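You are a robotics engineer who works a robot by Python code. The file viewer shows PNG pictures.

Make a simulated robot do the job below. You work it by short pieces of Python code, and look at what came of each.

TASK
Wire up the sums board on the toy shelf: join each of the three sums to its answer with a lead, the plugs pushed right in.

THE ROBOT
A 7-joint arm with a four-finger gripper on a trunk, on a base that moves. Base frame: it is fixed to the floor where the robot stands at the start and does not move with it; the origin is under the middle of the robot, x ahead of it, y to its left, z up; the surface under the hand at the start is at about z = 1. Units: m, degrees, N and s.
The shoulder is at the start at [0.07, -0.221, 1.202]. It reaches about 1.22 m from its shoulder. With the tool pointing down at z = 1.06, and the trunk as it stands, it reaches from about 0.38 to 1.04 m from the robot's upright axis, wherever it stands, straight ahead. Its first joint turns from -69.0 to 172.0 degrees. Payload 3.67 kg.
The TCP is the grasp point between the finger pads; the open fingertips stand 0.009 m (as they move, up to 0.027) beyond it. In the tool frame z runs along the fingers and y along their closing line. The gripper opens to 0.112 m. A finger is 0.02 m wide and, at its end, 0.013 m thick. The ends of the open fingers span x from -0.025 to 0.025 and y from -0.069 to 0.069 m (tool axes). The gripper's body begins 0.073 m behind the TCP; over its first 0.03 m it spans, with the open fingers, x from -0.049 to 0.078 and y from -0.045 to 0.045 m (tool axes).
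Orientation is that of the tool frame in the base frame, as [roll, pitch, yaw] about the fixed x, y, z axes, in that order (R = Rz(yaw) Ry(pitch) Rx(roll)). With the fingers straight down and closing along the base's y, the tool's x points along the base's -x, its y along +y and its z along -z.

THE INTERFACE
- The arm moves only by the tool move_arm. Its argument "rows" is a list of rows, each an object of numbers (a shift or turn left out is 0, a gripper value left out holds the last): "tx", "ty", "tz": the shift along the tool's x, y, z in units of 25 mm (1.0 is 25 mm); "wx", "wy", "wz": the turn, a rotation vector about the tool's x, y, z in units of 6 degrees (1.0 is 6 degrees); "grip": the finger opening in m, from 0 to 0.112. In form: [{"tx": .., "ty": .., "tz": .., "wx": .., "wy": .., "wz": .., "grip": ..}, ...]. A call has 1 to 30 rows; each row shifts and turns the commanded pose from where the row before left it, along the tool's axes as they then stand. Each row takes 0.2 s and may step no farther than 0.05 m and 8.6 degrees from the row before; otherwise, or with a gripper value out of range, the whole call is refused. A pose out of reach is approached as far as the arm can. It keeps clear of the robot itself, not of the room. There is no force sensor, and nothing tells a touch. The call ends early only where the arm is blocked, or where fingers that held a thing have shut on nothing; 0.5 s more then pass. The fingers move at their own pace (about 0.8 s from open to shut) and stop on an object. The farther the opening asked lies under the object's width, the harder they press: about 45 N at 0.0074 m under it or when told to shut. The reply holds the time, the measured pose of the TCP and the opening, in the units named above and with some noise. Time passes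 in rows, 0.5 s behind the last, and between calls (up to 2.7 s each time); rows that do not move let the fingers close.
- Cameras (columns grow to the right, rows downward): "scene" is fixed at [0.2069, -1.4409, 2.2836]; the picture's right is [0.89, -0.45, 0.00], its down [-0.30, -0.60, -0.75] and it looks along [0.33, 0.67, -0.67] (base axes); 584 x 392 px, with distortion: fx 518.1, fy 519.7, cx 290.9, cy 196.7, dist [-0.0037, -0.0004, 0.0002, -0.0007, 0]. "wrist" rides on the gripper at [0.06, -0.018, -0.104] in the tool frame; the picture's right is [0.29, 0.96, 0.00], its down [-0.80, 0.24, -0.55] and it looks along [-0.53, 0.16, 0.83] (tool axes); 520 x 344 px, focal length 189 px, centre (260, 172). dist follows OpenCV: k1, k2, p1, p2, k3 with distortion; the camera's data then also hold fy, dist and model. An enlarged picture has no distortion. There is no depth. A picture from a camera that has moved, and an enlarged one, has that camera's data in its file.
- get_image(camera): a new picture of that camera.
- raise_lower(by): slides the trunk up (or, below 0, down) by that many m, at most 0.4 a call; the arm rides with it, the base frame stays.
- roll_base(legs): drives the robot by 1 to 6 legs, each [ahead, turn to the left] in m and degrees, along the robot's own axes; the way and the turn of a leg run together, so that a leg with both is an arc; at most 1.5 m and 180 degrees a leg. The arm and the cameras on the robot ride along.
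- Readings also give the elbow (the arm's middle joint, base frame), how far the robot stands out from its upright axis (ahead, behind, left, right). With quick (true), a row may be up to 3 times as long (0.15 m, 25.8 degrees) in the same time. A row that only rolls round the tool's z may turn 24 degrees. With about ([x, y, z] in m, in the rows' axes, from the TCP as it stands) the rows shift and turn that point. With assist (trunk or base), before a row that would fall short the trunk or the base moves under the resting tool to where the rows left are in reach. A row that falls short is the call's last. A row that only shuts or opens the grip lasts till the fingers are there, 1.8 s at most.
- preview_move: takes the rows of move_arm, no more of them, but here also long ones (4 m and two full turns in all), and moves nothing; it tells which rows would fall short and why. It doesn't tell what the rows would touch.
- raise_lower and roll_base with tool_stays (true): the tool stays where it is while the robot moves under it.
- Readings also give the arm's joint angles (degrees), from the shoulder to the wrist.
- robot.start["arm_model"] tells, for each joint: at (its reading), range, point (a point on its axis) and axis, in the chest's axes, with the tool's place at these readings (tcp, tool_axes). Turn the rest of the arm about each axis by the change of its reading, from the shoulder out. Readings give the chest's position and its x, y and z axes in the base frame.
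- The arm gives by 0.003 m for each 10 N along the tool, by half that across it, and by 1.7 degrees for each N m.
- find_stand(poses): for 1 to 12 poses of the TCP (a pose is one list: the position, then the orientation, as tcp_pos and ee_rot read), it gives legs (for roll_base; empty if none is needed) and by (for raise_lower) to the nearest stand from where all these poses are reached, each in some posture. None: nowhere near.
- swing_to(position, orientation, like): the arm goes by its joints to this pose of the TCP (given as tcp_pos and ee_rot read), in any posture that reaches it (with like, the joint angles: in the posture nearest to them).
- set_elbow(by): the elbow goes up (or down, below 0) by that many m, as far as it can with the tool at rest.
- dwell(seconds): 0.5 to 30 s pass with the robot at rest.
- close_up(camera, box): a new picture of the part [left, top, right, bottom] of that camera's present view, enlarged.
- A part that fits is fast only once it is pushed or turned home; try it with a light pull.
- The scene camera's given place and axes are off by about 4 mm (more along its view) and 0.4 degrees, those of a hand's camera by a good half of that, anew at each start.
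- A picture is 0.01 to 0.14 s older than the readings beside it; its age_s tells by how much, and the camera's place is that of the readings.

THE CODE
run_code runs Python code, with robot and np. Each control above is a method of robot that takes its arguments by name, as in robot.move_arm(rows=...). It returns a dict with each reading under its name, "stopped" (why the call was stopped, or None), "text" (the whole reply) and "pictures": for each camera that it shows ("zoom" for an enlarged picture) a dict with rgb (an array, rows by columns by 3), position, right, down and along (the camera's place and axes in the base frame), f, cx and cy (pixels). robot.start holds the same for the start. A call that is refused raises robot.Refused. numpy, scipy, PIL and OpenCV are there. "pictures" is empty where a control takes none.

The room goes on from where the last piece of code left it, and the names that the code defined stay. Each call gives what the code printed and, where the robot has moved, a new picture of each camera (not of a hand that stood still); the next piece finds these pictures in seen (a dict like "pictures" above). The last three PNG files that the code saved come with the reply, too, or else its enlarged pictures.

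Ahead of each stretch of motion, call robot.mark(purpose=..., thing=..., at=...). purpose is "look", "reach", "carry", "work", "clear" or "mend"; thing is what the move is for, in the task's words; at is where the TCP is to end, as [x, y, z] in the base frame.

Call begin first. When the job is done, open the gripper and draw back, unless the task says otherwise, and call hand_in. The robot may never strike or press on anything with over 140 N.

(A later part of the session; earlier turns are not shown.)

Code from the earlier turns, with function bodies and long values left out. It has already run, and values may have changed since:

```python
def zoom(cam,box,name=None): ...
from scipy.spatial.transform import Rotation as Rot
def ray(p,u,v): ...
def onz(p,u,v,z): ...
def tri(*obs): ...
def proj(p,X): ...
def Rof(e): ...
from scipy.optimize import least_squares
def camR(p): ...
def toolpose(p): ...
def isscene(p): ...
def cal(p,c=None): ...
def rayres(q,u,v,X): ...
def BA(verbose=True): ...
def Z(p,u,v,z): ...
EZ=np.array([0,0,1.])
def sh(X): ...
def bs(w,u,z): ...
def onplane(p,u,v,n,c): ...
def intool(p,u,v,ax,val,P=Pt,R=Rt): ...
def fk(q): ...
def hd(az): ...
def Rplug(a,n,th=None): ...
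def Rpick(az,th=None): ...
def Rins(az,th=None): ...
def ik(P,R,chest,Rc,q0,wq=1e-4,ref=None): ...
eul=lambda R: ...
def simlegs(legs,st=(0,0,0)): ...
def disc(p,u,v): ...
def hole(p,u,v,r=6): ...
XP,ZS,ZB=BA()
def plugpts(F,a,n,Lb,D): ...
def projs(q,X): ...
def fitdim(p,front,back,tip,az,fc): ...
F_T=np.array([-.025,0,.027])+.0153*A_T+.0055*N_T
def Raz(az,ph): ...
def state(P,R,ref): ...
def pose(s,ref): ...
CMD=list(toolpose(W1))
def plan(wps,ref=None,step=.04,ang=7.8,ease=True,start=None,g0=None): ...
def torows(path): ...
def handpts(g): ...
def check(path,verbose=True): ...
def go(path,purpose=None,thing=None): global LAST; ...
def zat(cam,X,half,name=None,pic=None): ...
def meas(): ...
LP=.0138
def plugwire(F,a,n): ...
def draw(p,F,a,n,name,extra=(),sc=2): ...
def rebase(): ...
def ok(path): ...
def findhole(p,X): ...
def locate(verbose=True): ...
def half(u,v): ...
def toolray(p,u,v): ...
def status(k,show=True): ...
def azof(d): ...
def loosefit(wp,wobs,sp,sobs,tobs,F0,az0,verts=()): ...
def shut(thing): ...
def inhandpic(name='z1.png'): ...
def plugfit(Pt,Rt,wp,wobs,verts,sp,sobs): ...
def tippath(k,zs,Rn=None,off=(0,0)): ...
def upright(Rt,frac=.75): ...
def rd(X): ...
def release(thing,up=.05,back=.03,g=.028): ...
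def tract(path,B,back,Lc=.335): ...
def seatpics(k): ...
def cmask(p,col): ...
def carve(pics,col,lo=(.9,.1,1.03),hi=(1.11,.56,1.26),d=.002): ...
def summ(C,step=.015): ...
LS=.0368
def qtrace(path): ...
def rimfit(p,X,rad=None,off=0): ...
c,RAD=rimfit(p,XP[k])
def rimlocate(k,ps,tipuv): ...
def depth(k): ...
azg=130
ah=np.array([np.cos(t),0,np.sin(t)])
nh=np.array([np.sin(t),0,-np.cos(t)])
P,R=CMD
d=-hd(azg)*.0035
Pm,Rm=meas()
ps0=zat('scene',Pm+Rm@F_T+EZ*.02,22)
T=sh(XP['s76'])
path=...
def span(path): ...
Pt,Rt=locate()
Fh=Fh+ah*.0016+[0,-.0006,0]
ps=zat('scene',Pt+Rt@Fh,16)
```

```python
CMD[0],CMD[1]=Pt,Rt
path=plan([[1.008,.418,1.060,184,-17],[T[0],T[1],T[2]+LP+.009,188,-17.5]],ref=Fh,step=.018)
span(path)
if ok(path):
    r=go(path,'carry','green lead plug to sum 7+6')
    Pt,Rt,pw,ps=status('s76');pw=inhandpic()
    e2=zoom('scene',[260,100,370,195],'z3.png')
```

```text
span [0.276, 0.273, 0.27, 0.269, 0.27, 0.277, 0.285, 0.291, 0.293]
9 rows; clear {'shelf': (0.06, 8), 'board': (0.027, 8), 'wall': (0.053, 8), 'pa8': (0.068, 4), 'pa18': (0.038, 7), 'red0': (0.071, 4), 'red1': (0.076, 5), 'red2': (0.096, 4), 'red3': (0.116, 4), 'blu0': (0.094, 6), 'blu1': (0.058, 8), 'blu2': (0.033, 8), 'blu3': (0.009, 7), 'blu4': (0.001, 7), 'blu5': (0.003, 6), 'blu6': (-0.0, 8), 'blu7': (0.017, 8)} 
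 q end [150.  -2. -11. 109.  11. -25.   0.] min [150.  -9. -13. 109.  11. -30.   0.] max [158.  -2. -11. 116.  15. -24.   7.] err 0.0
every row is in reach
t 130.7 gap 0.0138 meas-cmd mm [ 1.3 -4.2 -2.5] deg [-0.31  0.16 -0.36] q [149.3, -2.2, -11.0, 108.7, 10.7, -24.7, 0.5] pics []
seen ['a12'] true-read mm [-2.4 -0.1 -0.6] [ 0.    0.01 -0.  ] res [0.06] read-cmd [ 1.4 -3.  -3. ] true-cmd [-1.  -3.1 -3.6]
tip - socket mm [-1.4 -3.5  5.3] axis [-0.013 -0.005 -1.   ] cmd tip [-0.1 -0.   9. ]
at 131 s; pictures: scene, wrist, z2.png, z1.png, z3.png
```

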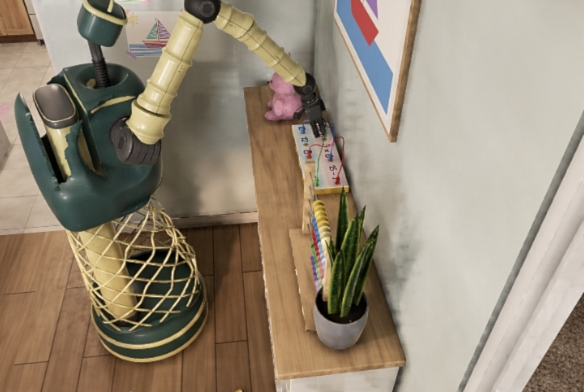

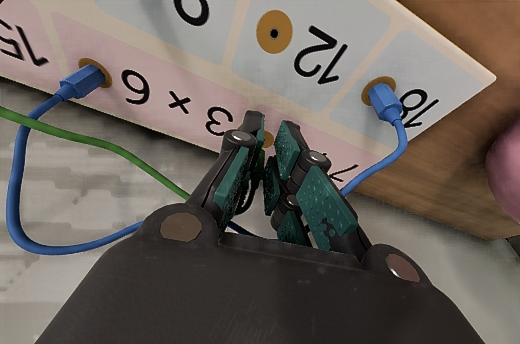

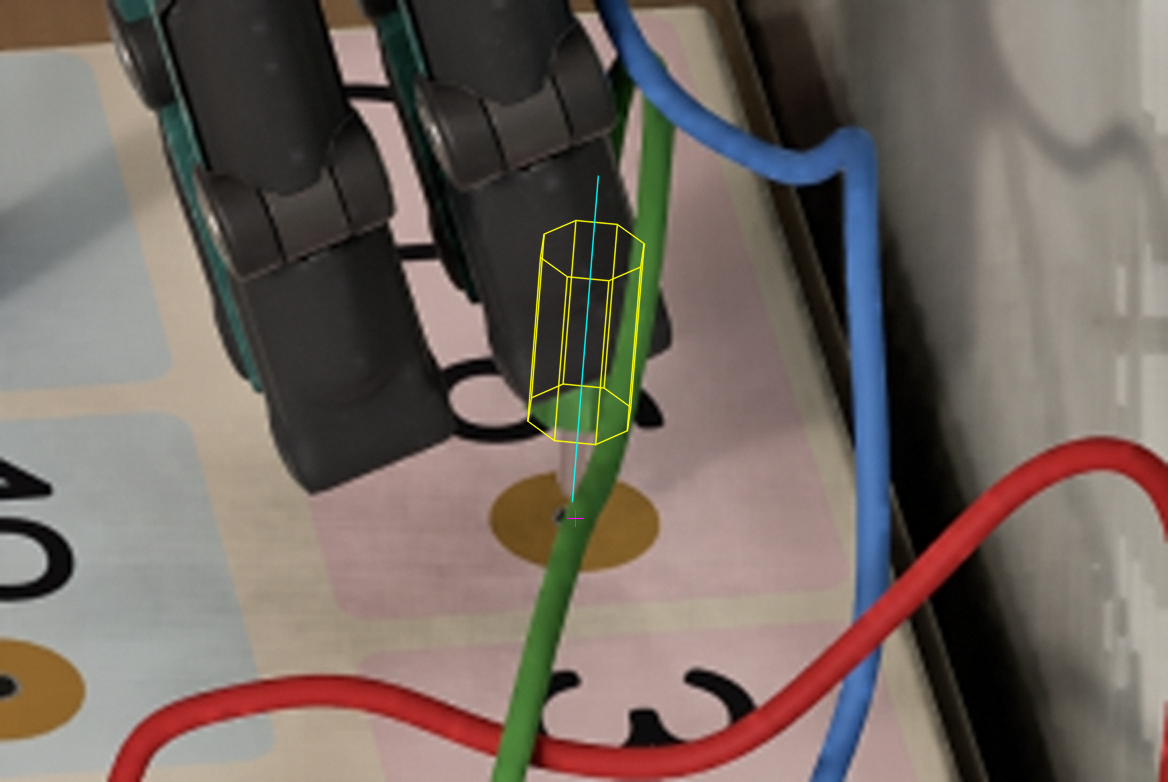

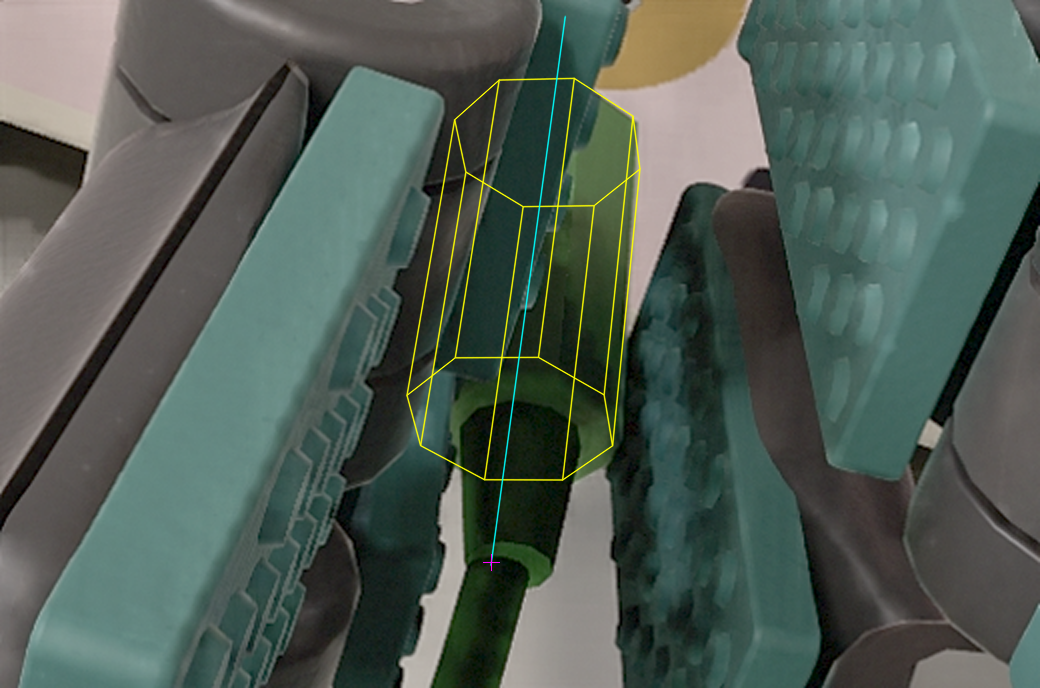

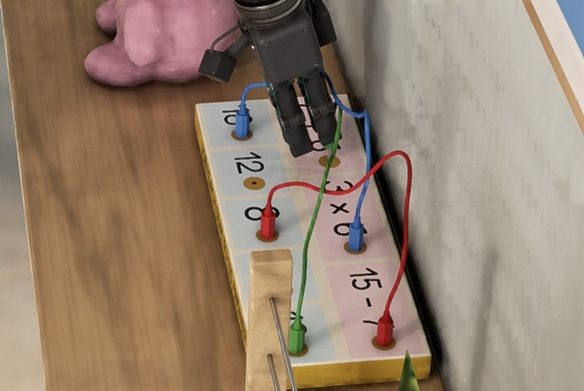

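```python
def locate2(holes,rims):
    base=robot.get_image(camera='wrist')['pictures']['wrist'];Pm,Rm=toolpose(base);obs=[]
    for k in holes:
        p=zat('wrist',XP[k],43,pic=base);h=findhole(p,XP[k])
        if h is not None: obs.append((k,*ray(cal(p),*h)))
    for k in rims:
        p=zat('wrist',XP[k],43,pic=base);c,_=rimfit(p,XP[k],RAD);o=cal(p)['position'];obs.append((k,o,(c-o)/np.linalg.norm(c-o)))
    def f(x):
        r=[x[:3]/.002,x[3:]/.002];D=Rot.from_rotvec(x[3:])
        for k,o,d in obs:
            o=Pm+x[:3]+D.apply(o-Pm);d=D.apply(d);e=XP[k]-o;r.append((e-d*(e@d))/.0003)
        return np.concatenate(r)
    s=least_squares(f,np.zeros(6),x_scale=.001);x=s.x
    print([o[0] for o in obs],'true-read',(sh(x[:3])*1000).round(1),'true-cmd',(sh(Pm+x[:3]-CMD[0])*1000).round(1),'res',np.linalg.norm(s.fun[6:].reshape(-1,3),axis=1).round(1)*.3)
    return Pm+x[:3],Rot.from_rotvec(x[3:]).as_matrix()@Rm
Pt,Rt=locate2(['a12'],['s76','s36','a18'])
Fh,ah,nh=plugfit(Pt,Rt,pw,[((509,570),-LS),((519,435),-.0262)],[(637,123)],ps,[((570,497),LP)]);TIP=Fh+ah*LP
print((sh(Pt+Rt@TIP-XP['s76'])*1000).round(1),sh(Rt@ah),'corner margin mm',(Fh-[.025,0,.027])@ah*1000)
ps=zat('scene',XP['s76']+EZ*.015,9,'z3.png');draw(ps,Pt+Rt@Fh,Rt@ah,Rt@nh,'z2.png',extra=[XP['s76']])
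```

```text
rim [ 1.49 -0.78 10.8 ] 436 511 arc deg 185
rim [ 2.15  0.25 10.8 ] 637 765 arc deg 280
rim [ 2.28 -1.42 10.8 ] 650 774 arc deg 275
['a12', 's76', 's36', 'a18'] true-read [-2.8 -0.2  1.1] true-cmd [-1.4 -3.2 -1.9] res [0.09 0.18 0.06 0.09]
plug in hand: d(a,n,y) mm [ 3.8  0.2 -0.2] pitch,yaw,roll [2.5 1.8 6.9] res [0.5 0.3 0.  0.9]
[-1.6 -4.   6.9] [-0.0178 -0.0374 -0.9991] corner margin mm 3.4980936417793846
at 131 s; pictures: z3.png, z2.png
```

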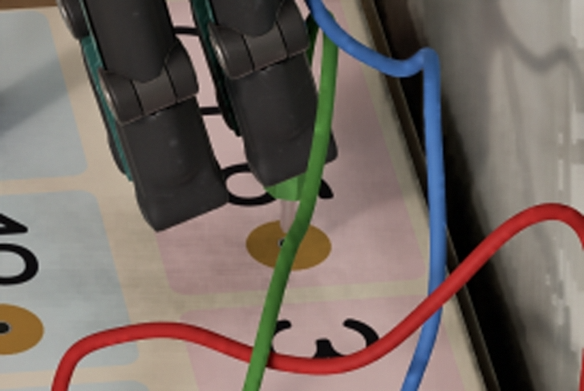

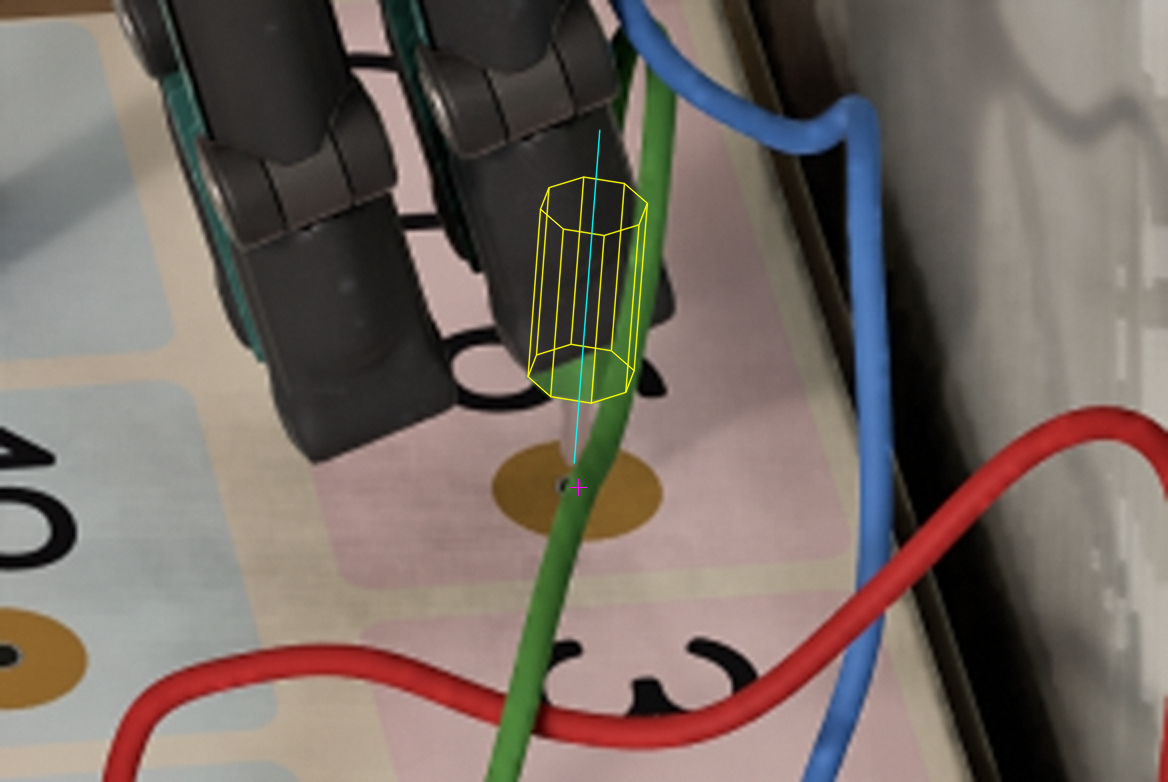

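```python
CMD[0],CMD[1]=Pt,Rt
r=go(tippath('s76',[.005,.003],upright(Rt)),'carry','green lead plug to sum 7+6')
Pt,Rt=locate2(['a12'],['s76','s36','a18']);e=sh(Pt+Rt@TIP-XP['s76']);print(e*1000,sh(Rt@ah))
if np.hypot(*e[:2])<.0013:
    OFF=tuple(-e[:2]*.8)
    r=go(tippath('s76',[.001,-.002,-.005],off=OFF),'work','green lead plug into sum 7+6')
    Pt,Rt=locate2(['a12'],['s76','s36','a18']);print(sh(Pt+Rt@TIP-XP['s76'])*1000)
depth('s76')
ps=zat('scene',XP['s76']+EZ*.015,16,'z3.png');draw(ps,Pt+Rt@Fh,Rt@ah,Rt@nh,'z2.png',extra=[XP['s76']])
```

```text
t 131.5 gap 0.0138 meas-cmd mm [ 4.7  0.8 -1.2] deg [-0.06 -0.01 -0.11] q [149.3, -1.0, -10.3, 109.1, 11.1, -22.8, 0.1] pics []
rim [ 0.25 -1.77 10.8 ] 372 381 arc deg 155
rim [ 0.47 -0.89 10.8 ] 655 798 arc deg 280
rim [ 1.06 -2.19 10.8 ] 652 785 arc deg 270
['a12', 's76', 's36', 'a18'] true-read [-1.7  1.2  0.9] true-cmd [ 1.6  0.1 -0.2] res [0.15 0.15 0.12 0.15]
[ 1.5994 -0.1112  2.801 ] [-0.004  -0.0115 -0.9999]
rim [ 0.25 -1.76 10.8 ] 370 370 arc deg 155
shoulder above board mm 18.4
at 131 s; pictures: scene, wrist, z1.png, z3.png, z2.png
```

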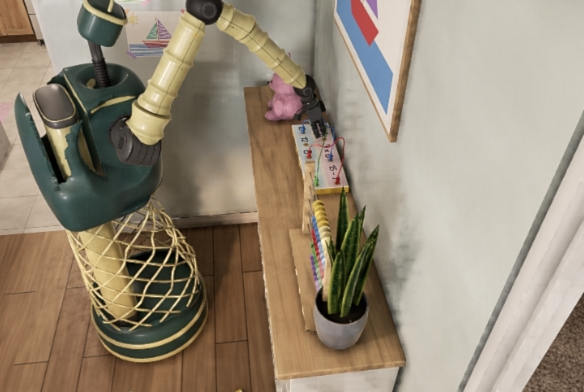

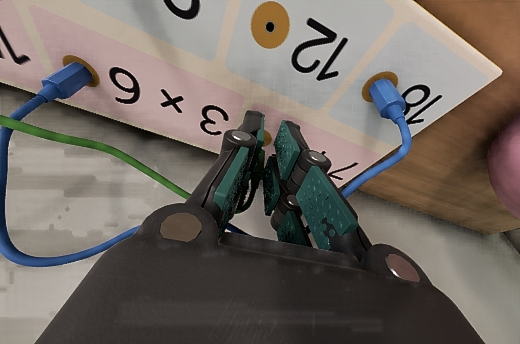

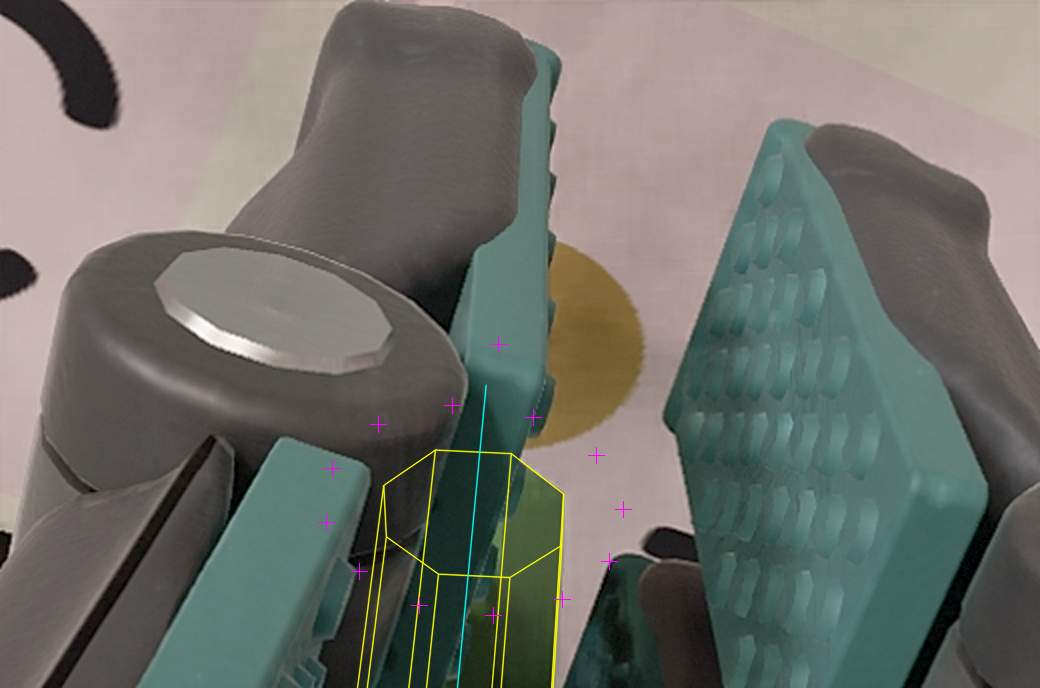

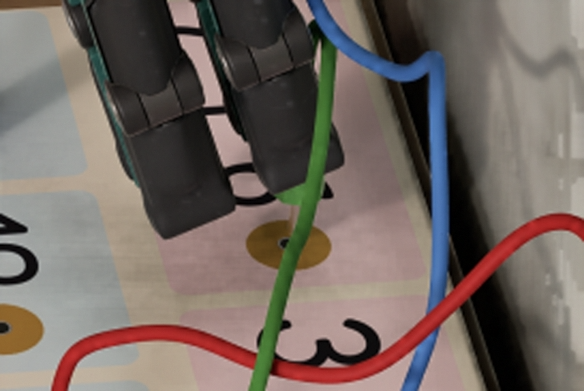

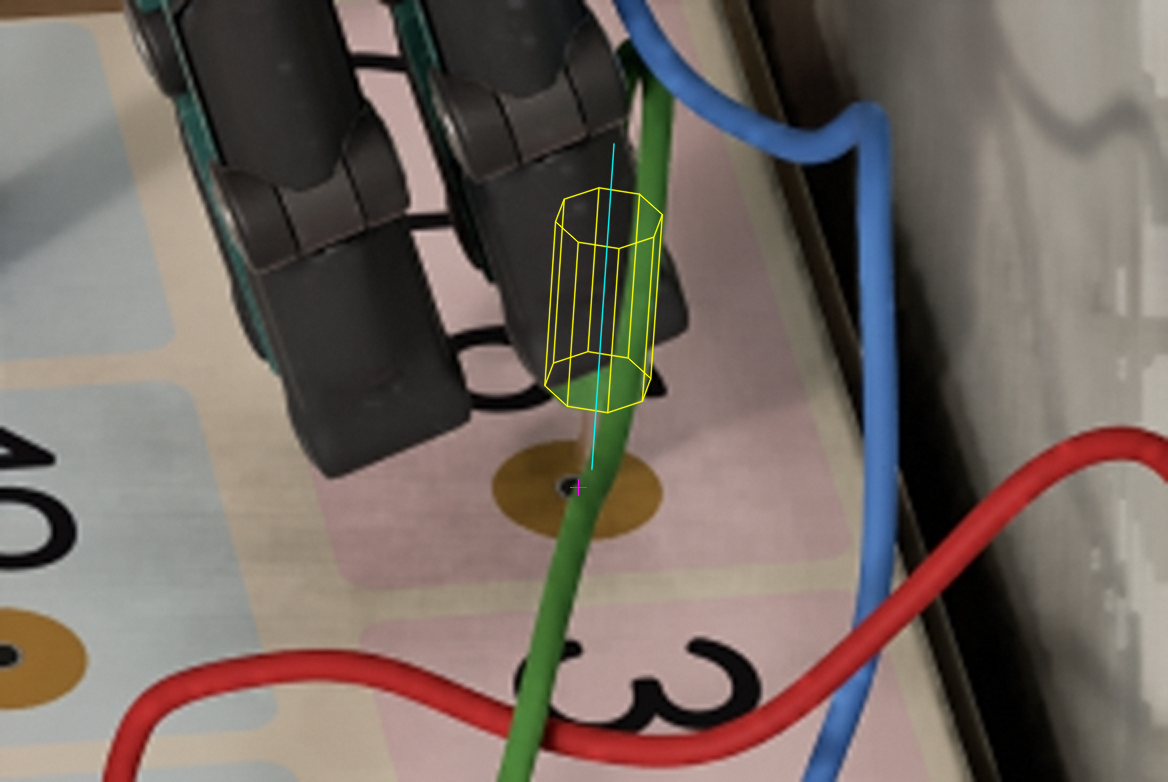

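```python
OFF=(-.0014,.0002)
r=go(tippath('s76',[.002,0,-.0025,-.005],off=OFF),'work','green lead plug into sum 7+6')
Pt,Rt=locate2(['a12'],['s76','s36','a18']);print(sh(Pt+Rt@TIP-XP['s76'])*1000)
depth('s76')
ps=zat('scene',XP['s76']+EZ*.015,16,'z3.png');draw(ps,Pt+Rt@Fh,Rt@ah,Rt@nh,'z2.png',extra=[XP['s76']])
```

```text
t 132.6 gap 0.0138 meas-cmd mm [ 3.5 -1.2 -0.2] deg [-0.01 -0.41 -0.11] q [148.8, -1.2, -10.2, 109.6, 11.2, -21.7, 0.3] pics []
rim [-0.56 -1.89 10.8 ] 296 384 arc deg 125
rim [ 0.32 -0.49 10.8 ] 646 789 arc deg 285
rim [ 0.49 -2.63 10.8 ] 652 783 arc deg 275
['a12', 's76', 's36', 'a18'] true-read [-1.6  1.3  1.4] true-cmd [1.3 0.  0.5] res [0.12 0.24 0.09 0.09]
[ 0.1094 -0.0148 -4.3902]
rim [-0.55 -1.88 10.8 ] 295 383 arc deg 120
shoulder above board mm 9.9
at 133 s; pictures: scene, wrist, z1.png, z3.png, z2.png
```

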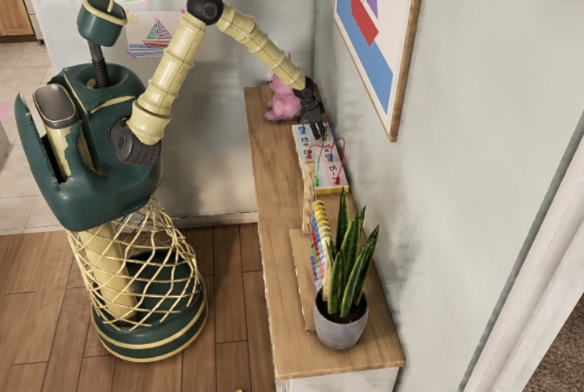

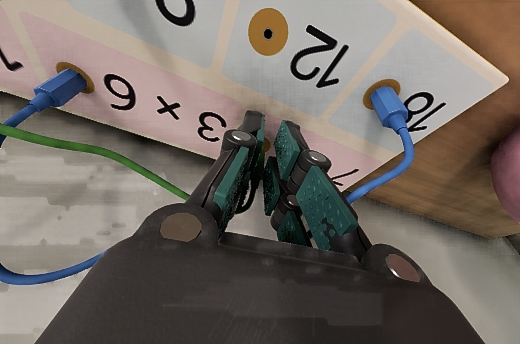

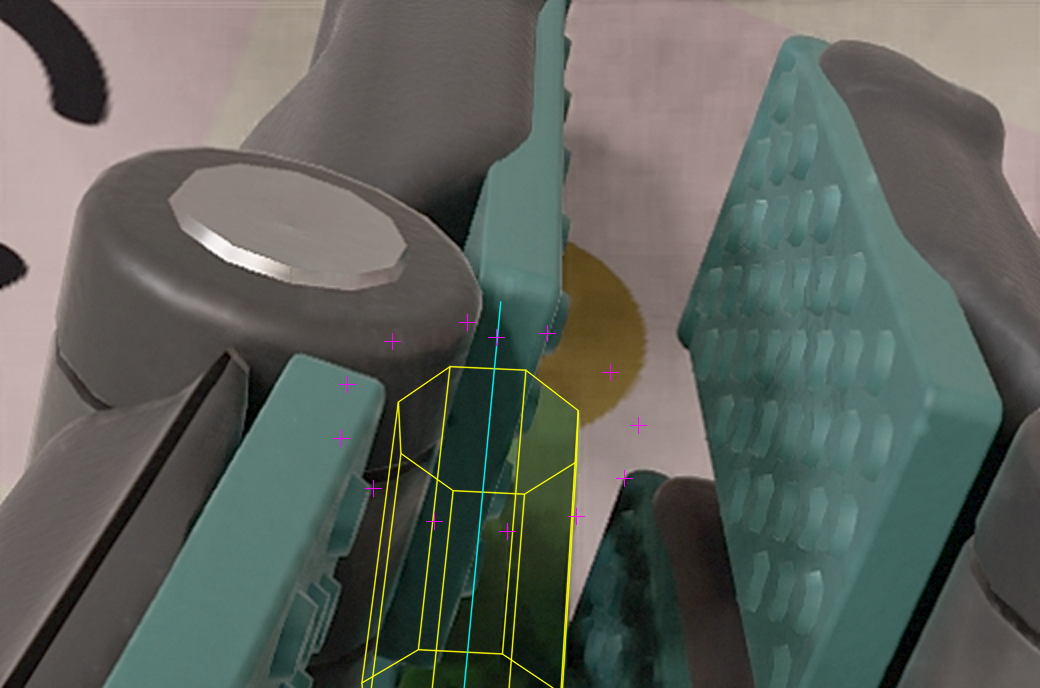

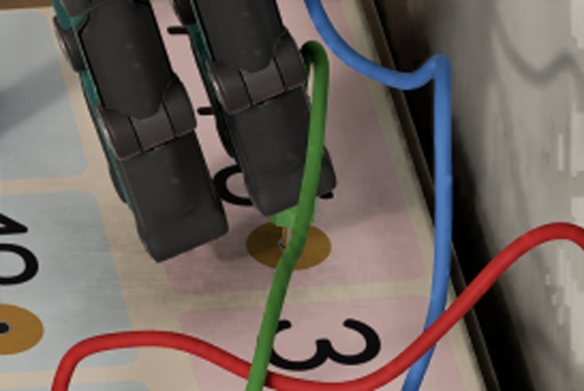

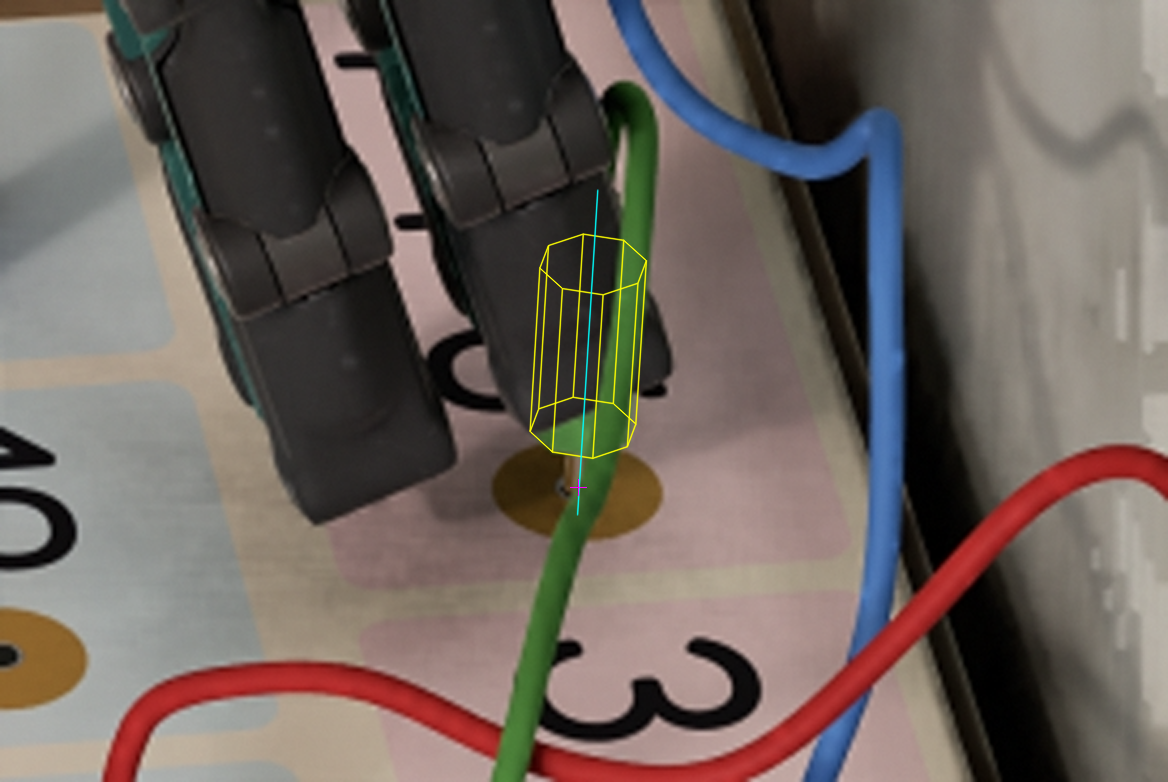

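```python
r=go(tippath('s76',[-.009,-.013,-.0165,-.0195,-.0215],off=OFF),'work','green lead plug into sum 7+6')
Pt,Rt=locate2(['a12'],['s36','a18']);print(sh(Pt+Rt@TIP-XP['s76'])*1000)
depth('s76')
ps=zat('scene',XP['s76']+EZ*.015,16,'z3.png');draw(ps,XP['s76'],-EZ,Rt@nh,'z2.png')
```

```text
t 133.9 gap 0.0138 meas-cmd mm [ 4.5 -2.   5. ] deg [-0.02 -1.02 -0.04] q [148.0, -0.8, -10.0, 110.0, 11.2, -19.8, 0.1] pics []
rim [-1.1   0.85 10.8 ] 629 775 arc deg 280
rim [-1.21 -3.   10.8 ] 620 782 arc deg 270
['a12', 's36', 'a18'] true-read [-0.6  1.5  2. ] true-cmd [ 0.9 -0.4  6.8] res [0.12 0.09 0.06]
[  0.2025  -0.2575 -14.385 ]
rim [-2.5  -1.79 10.8 ] 242 539 arc deg 110
shoulder above board mm -0.2
at 134 s; pictures: scene, wrist, z1.png, z3.png, z2.png
```

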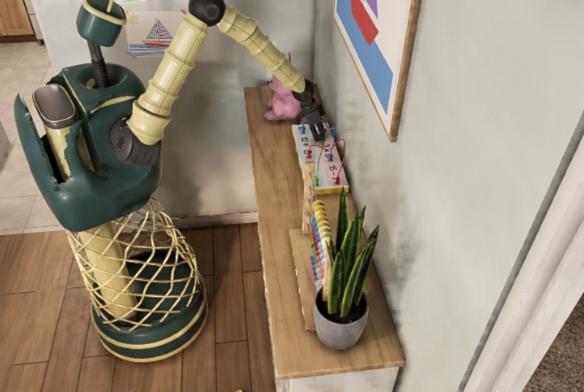

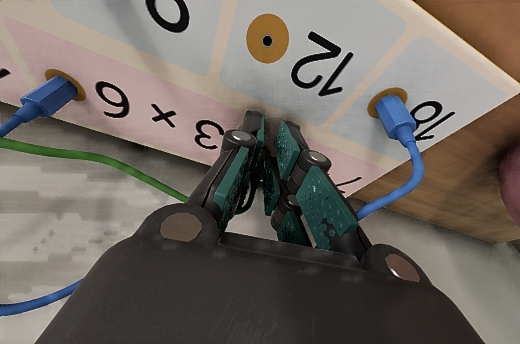

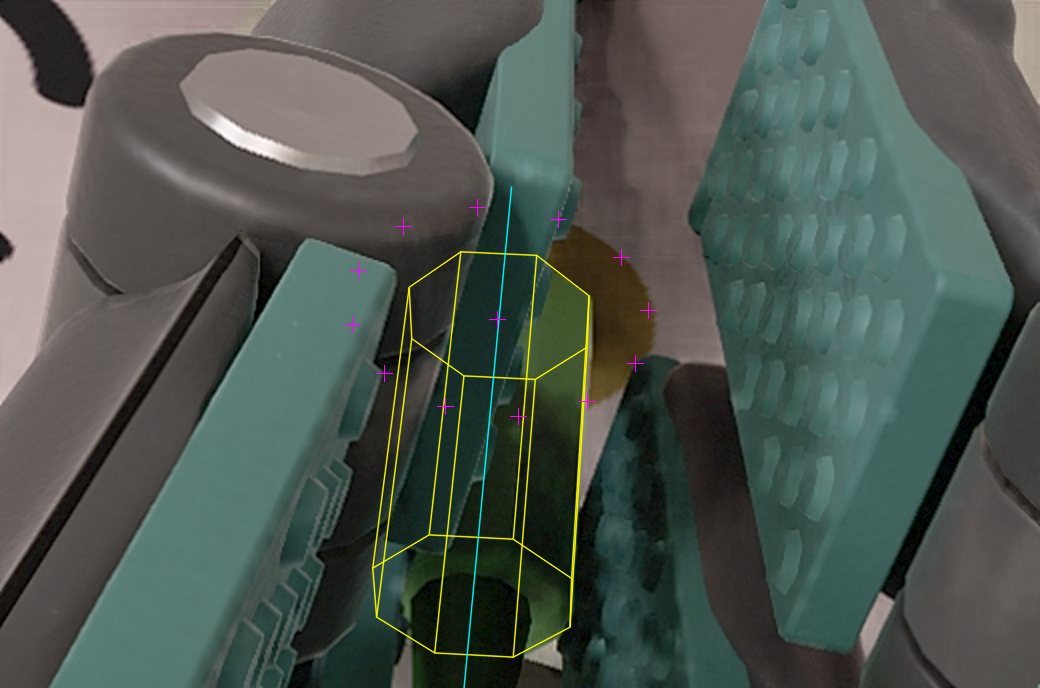

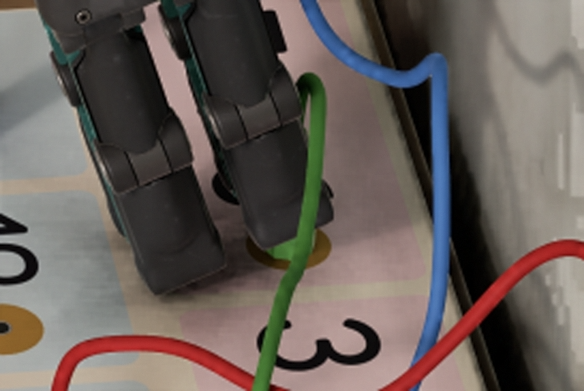

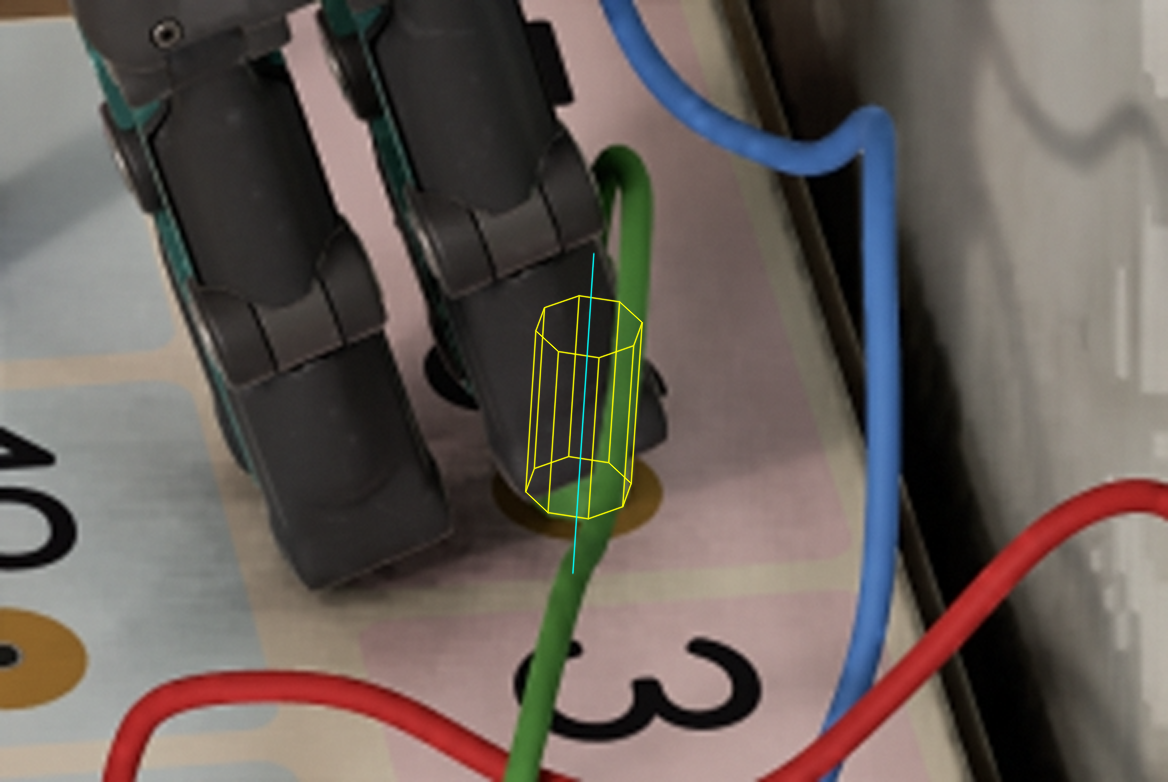

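```python
r=go(tippath('s76',[-.018,-.0145,-.0125],off=OFF),'work','green lead plug in sum 7+6, light pull')
Pt,Rt=locate2(['a12'],['s36','a18']);dz=sh(Pt+Rt@TIP-XP['s76'])*1000;print(dz)
if depth('s76')<.0005 and dz[2]<-13.5:
    s=state(*CMD,F_T);h=sh(hd(s[3]))
    path=[(CMD[0],CMD[1],.026)]+plan([[s[0]+h[0]*.028,s[1]+h[1]*.028,s[2]+.02,s[3],s[4],.026],[.96,.412,1.12,190,-8,.04],[.87,.39,1.18,195,14,.112]],g0=.026,step=.028)
    if ok(path):
        r=go(path,'clear','green lead plug in sum 7+6');Pt,Rt=locate()
e2=zoom('scene',[275,112,370,198],'z1.png')
e3=zoom('scene',[220,40,430,380],'z2.png')
w9=zoom('wrist',[60,60,460,300],'z3.png')
```

```text
t 134.7 gap 0.0138 meas-cmd mm [ 3.9 -1.5 -3.6] deg [-0.18  0.17  0.26] q [148.1, -0.6, -10.0, 109.6, 11.0, -21.1, -0.1] pics []
rim [ 1.04  1.5  10.8 ] 631 763 arc deg 275
rim [ 1.34 -2.4  10.8 ] 623 777 arc deg 270
['a12', 's36', 'a18'] true-read [-2.6  0.2  2. ] true-cmd [ 1.6 -0.6 -1.9] res [0.09 0.09 0.03]
[  0.1245  -0.3636 -14.4409]
rim [-0.24 -1.37 10.8 ] 244 536 arc deg 110
shoulder above board mm -0.0
12 rows; clear {'shelf': (0.037, 0), 'board': (0.004, 0), 'wall': (0.053, 0), 'pa8': (0.061, 2), 'pa18': (0.024, 1), 'red0': (0.061, 0), 'red1': (0.074, 7), 'red2': (0.092, 7), 'red3': (0.112, 8), 'blu0': (0.086, 0), 'blu1': (0.051, 0), 'blu2': (0.023, 0), 'blu3': (0.009, 0), 'blu4': (0.002, 0), 'blu5': (-0.003, 0), 'blu6': (-0.006, 0), 'blu7': (0.003, 1)} 
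 q end [164.  -1. -10. 110.   4. -68.  -2.] min [149.  -2. -11. 110.   4. -68.  -2.] max [164.  -1. -10. 115.  11. -21.   0.] err 0.0
every row is in reach
t 137.8 gap 0.1117 meas-cmd mm [ 2.6 -2.5 -1.1] deg [-0.11 -0.34  0.18] q [163.2, -2.3, -10.8, 110.0, 5.3, -67.6, -3.7] pics []
seen ['a12'] true-read mm [0.1 2.  0.3] [ 0.02 -0.    0.01] res [0.06] read-cmd [ 3.4 -2.6 -1. ] true-cmd [ 3.5 -0.6 -0.6]
at 138 s; pictures: scene, wrist, z1.png, z2.png, z3.png
```

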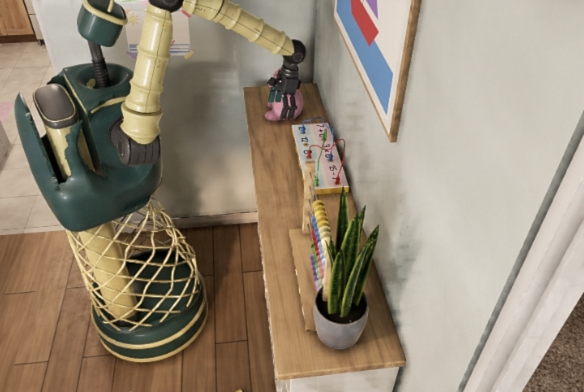

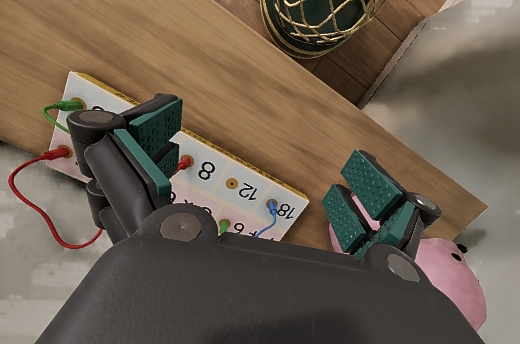

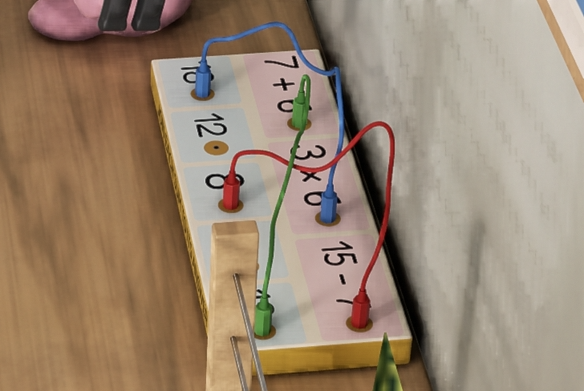

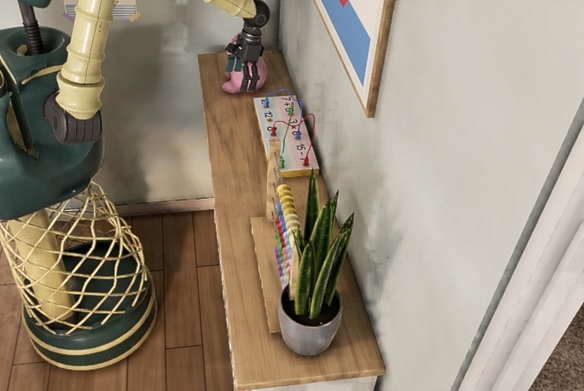

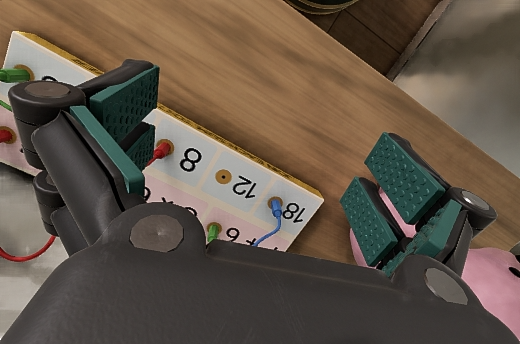

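```python
from PIL import Image
ims=[]
for k in ['a13','s76','a8','s157','a18','s36']:
    p=zat('scene',XP[k]+EZ*.02,16)
    draw(p,XP[k],-EZ,hd(180),'tmp_z.png')
    ims.append(Image.open('tmp_z.png').convert('RGB').copy())
print([i.size for i in ims])
w,h=ims[0].size
W=Image.new('RGB',(w*3,h*2))
for i,im in enumerate(ims):
    W.paste(im.resize((w,h)),((i//2)*w,(i%2)*h))
W.thumbnail((1800,1300))
W.save('final6.png')
c=np.mean([XP[k] for k in ['a13','s76','a8','s157','a18','s36']],axis=0)
p=zat('scene',c+EZ*.02,60)
Image.fromarray(p['rgb']).resize((1168,784)).save('final_board.png')
r=robot.get_image(camera='scene')
Image.fromarray(r['pictures']['scene']['rgb']).resize((1168,784)).save('final_scene.png')
print(r['text'])
```

```text
[(1168, 782), (1168, 782), (1168, 782), (1168, 782), (1168, 782), (1168, 782)]
taken
at 138 s; pictures: final6.png, final_board.png, final_scene.png
```

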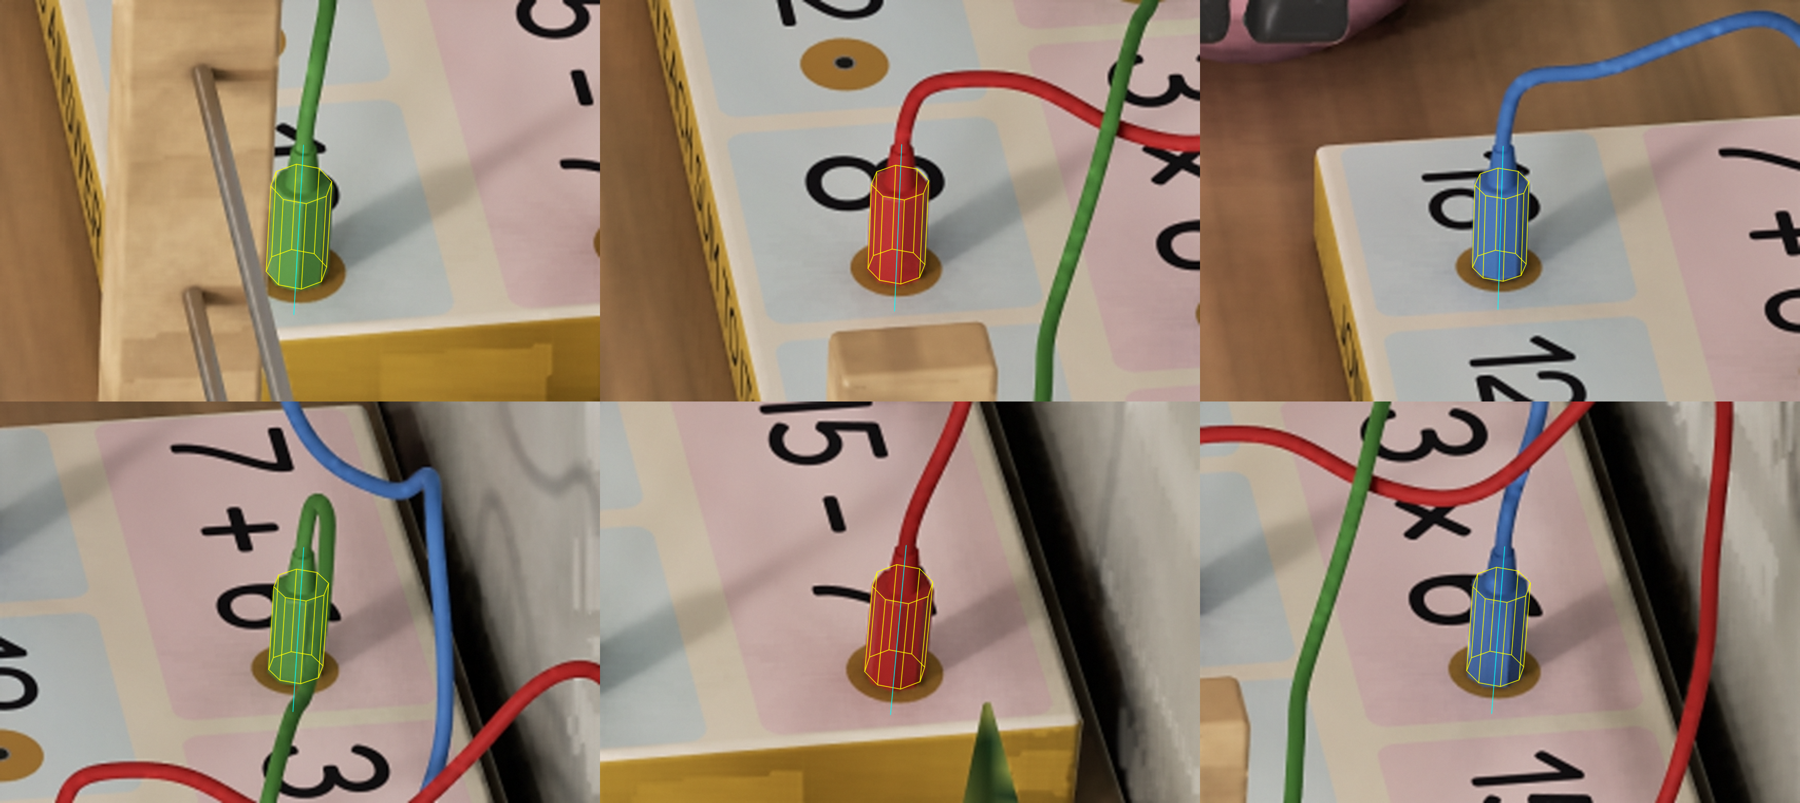

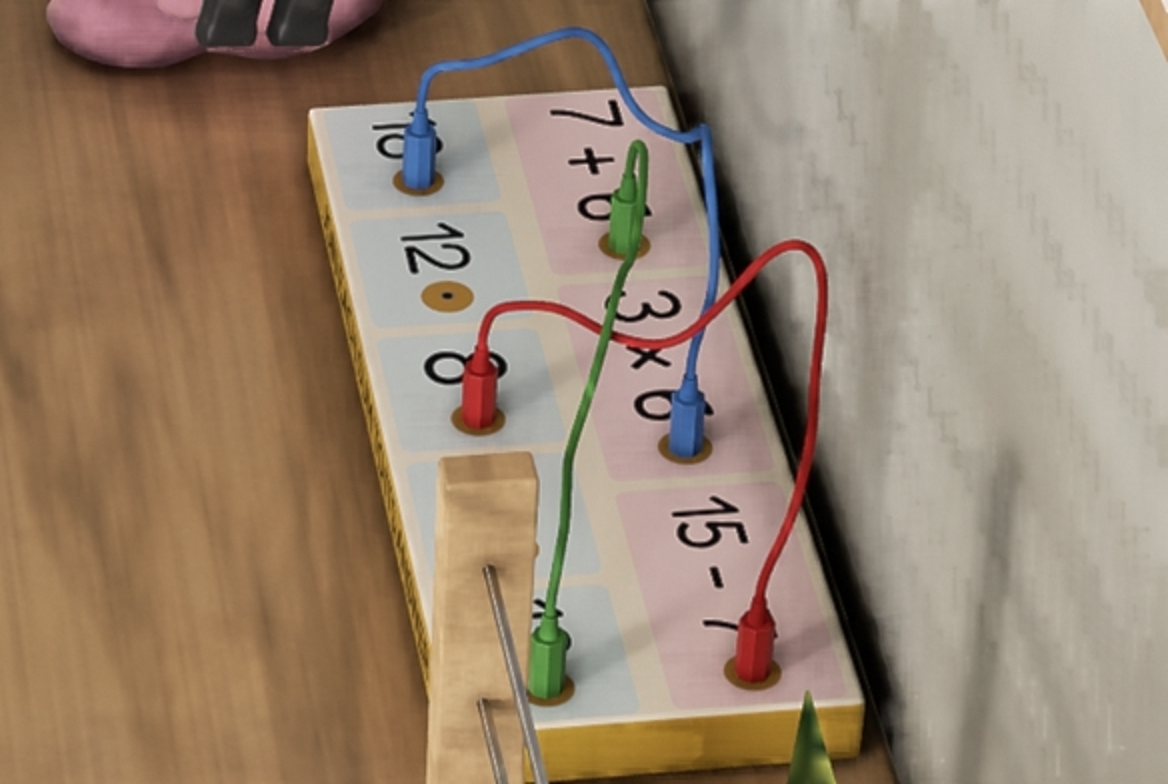

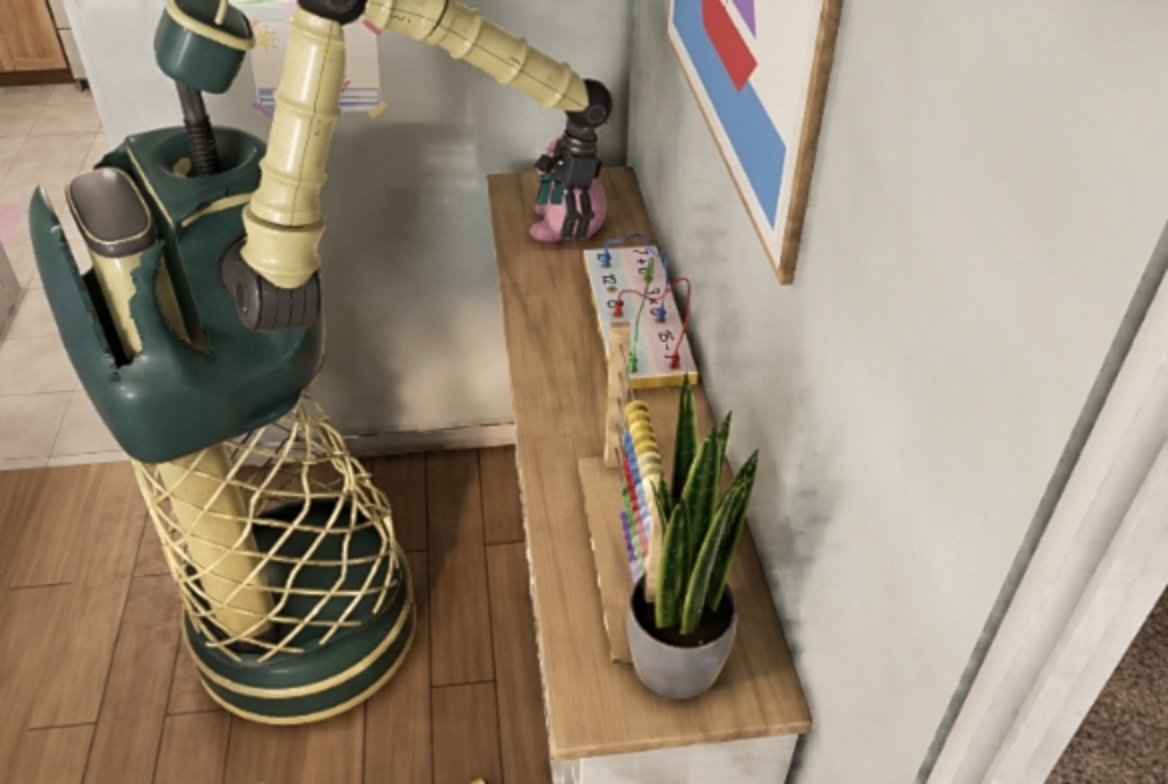

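Request:
hand_in()

```text
Handed in.
```

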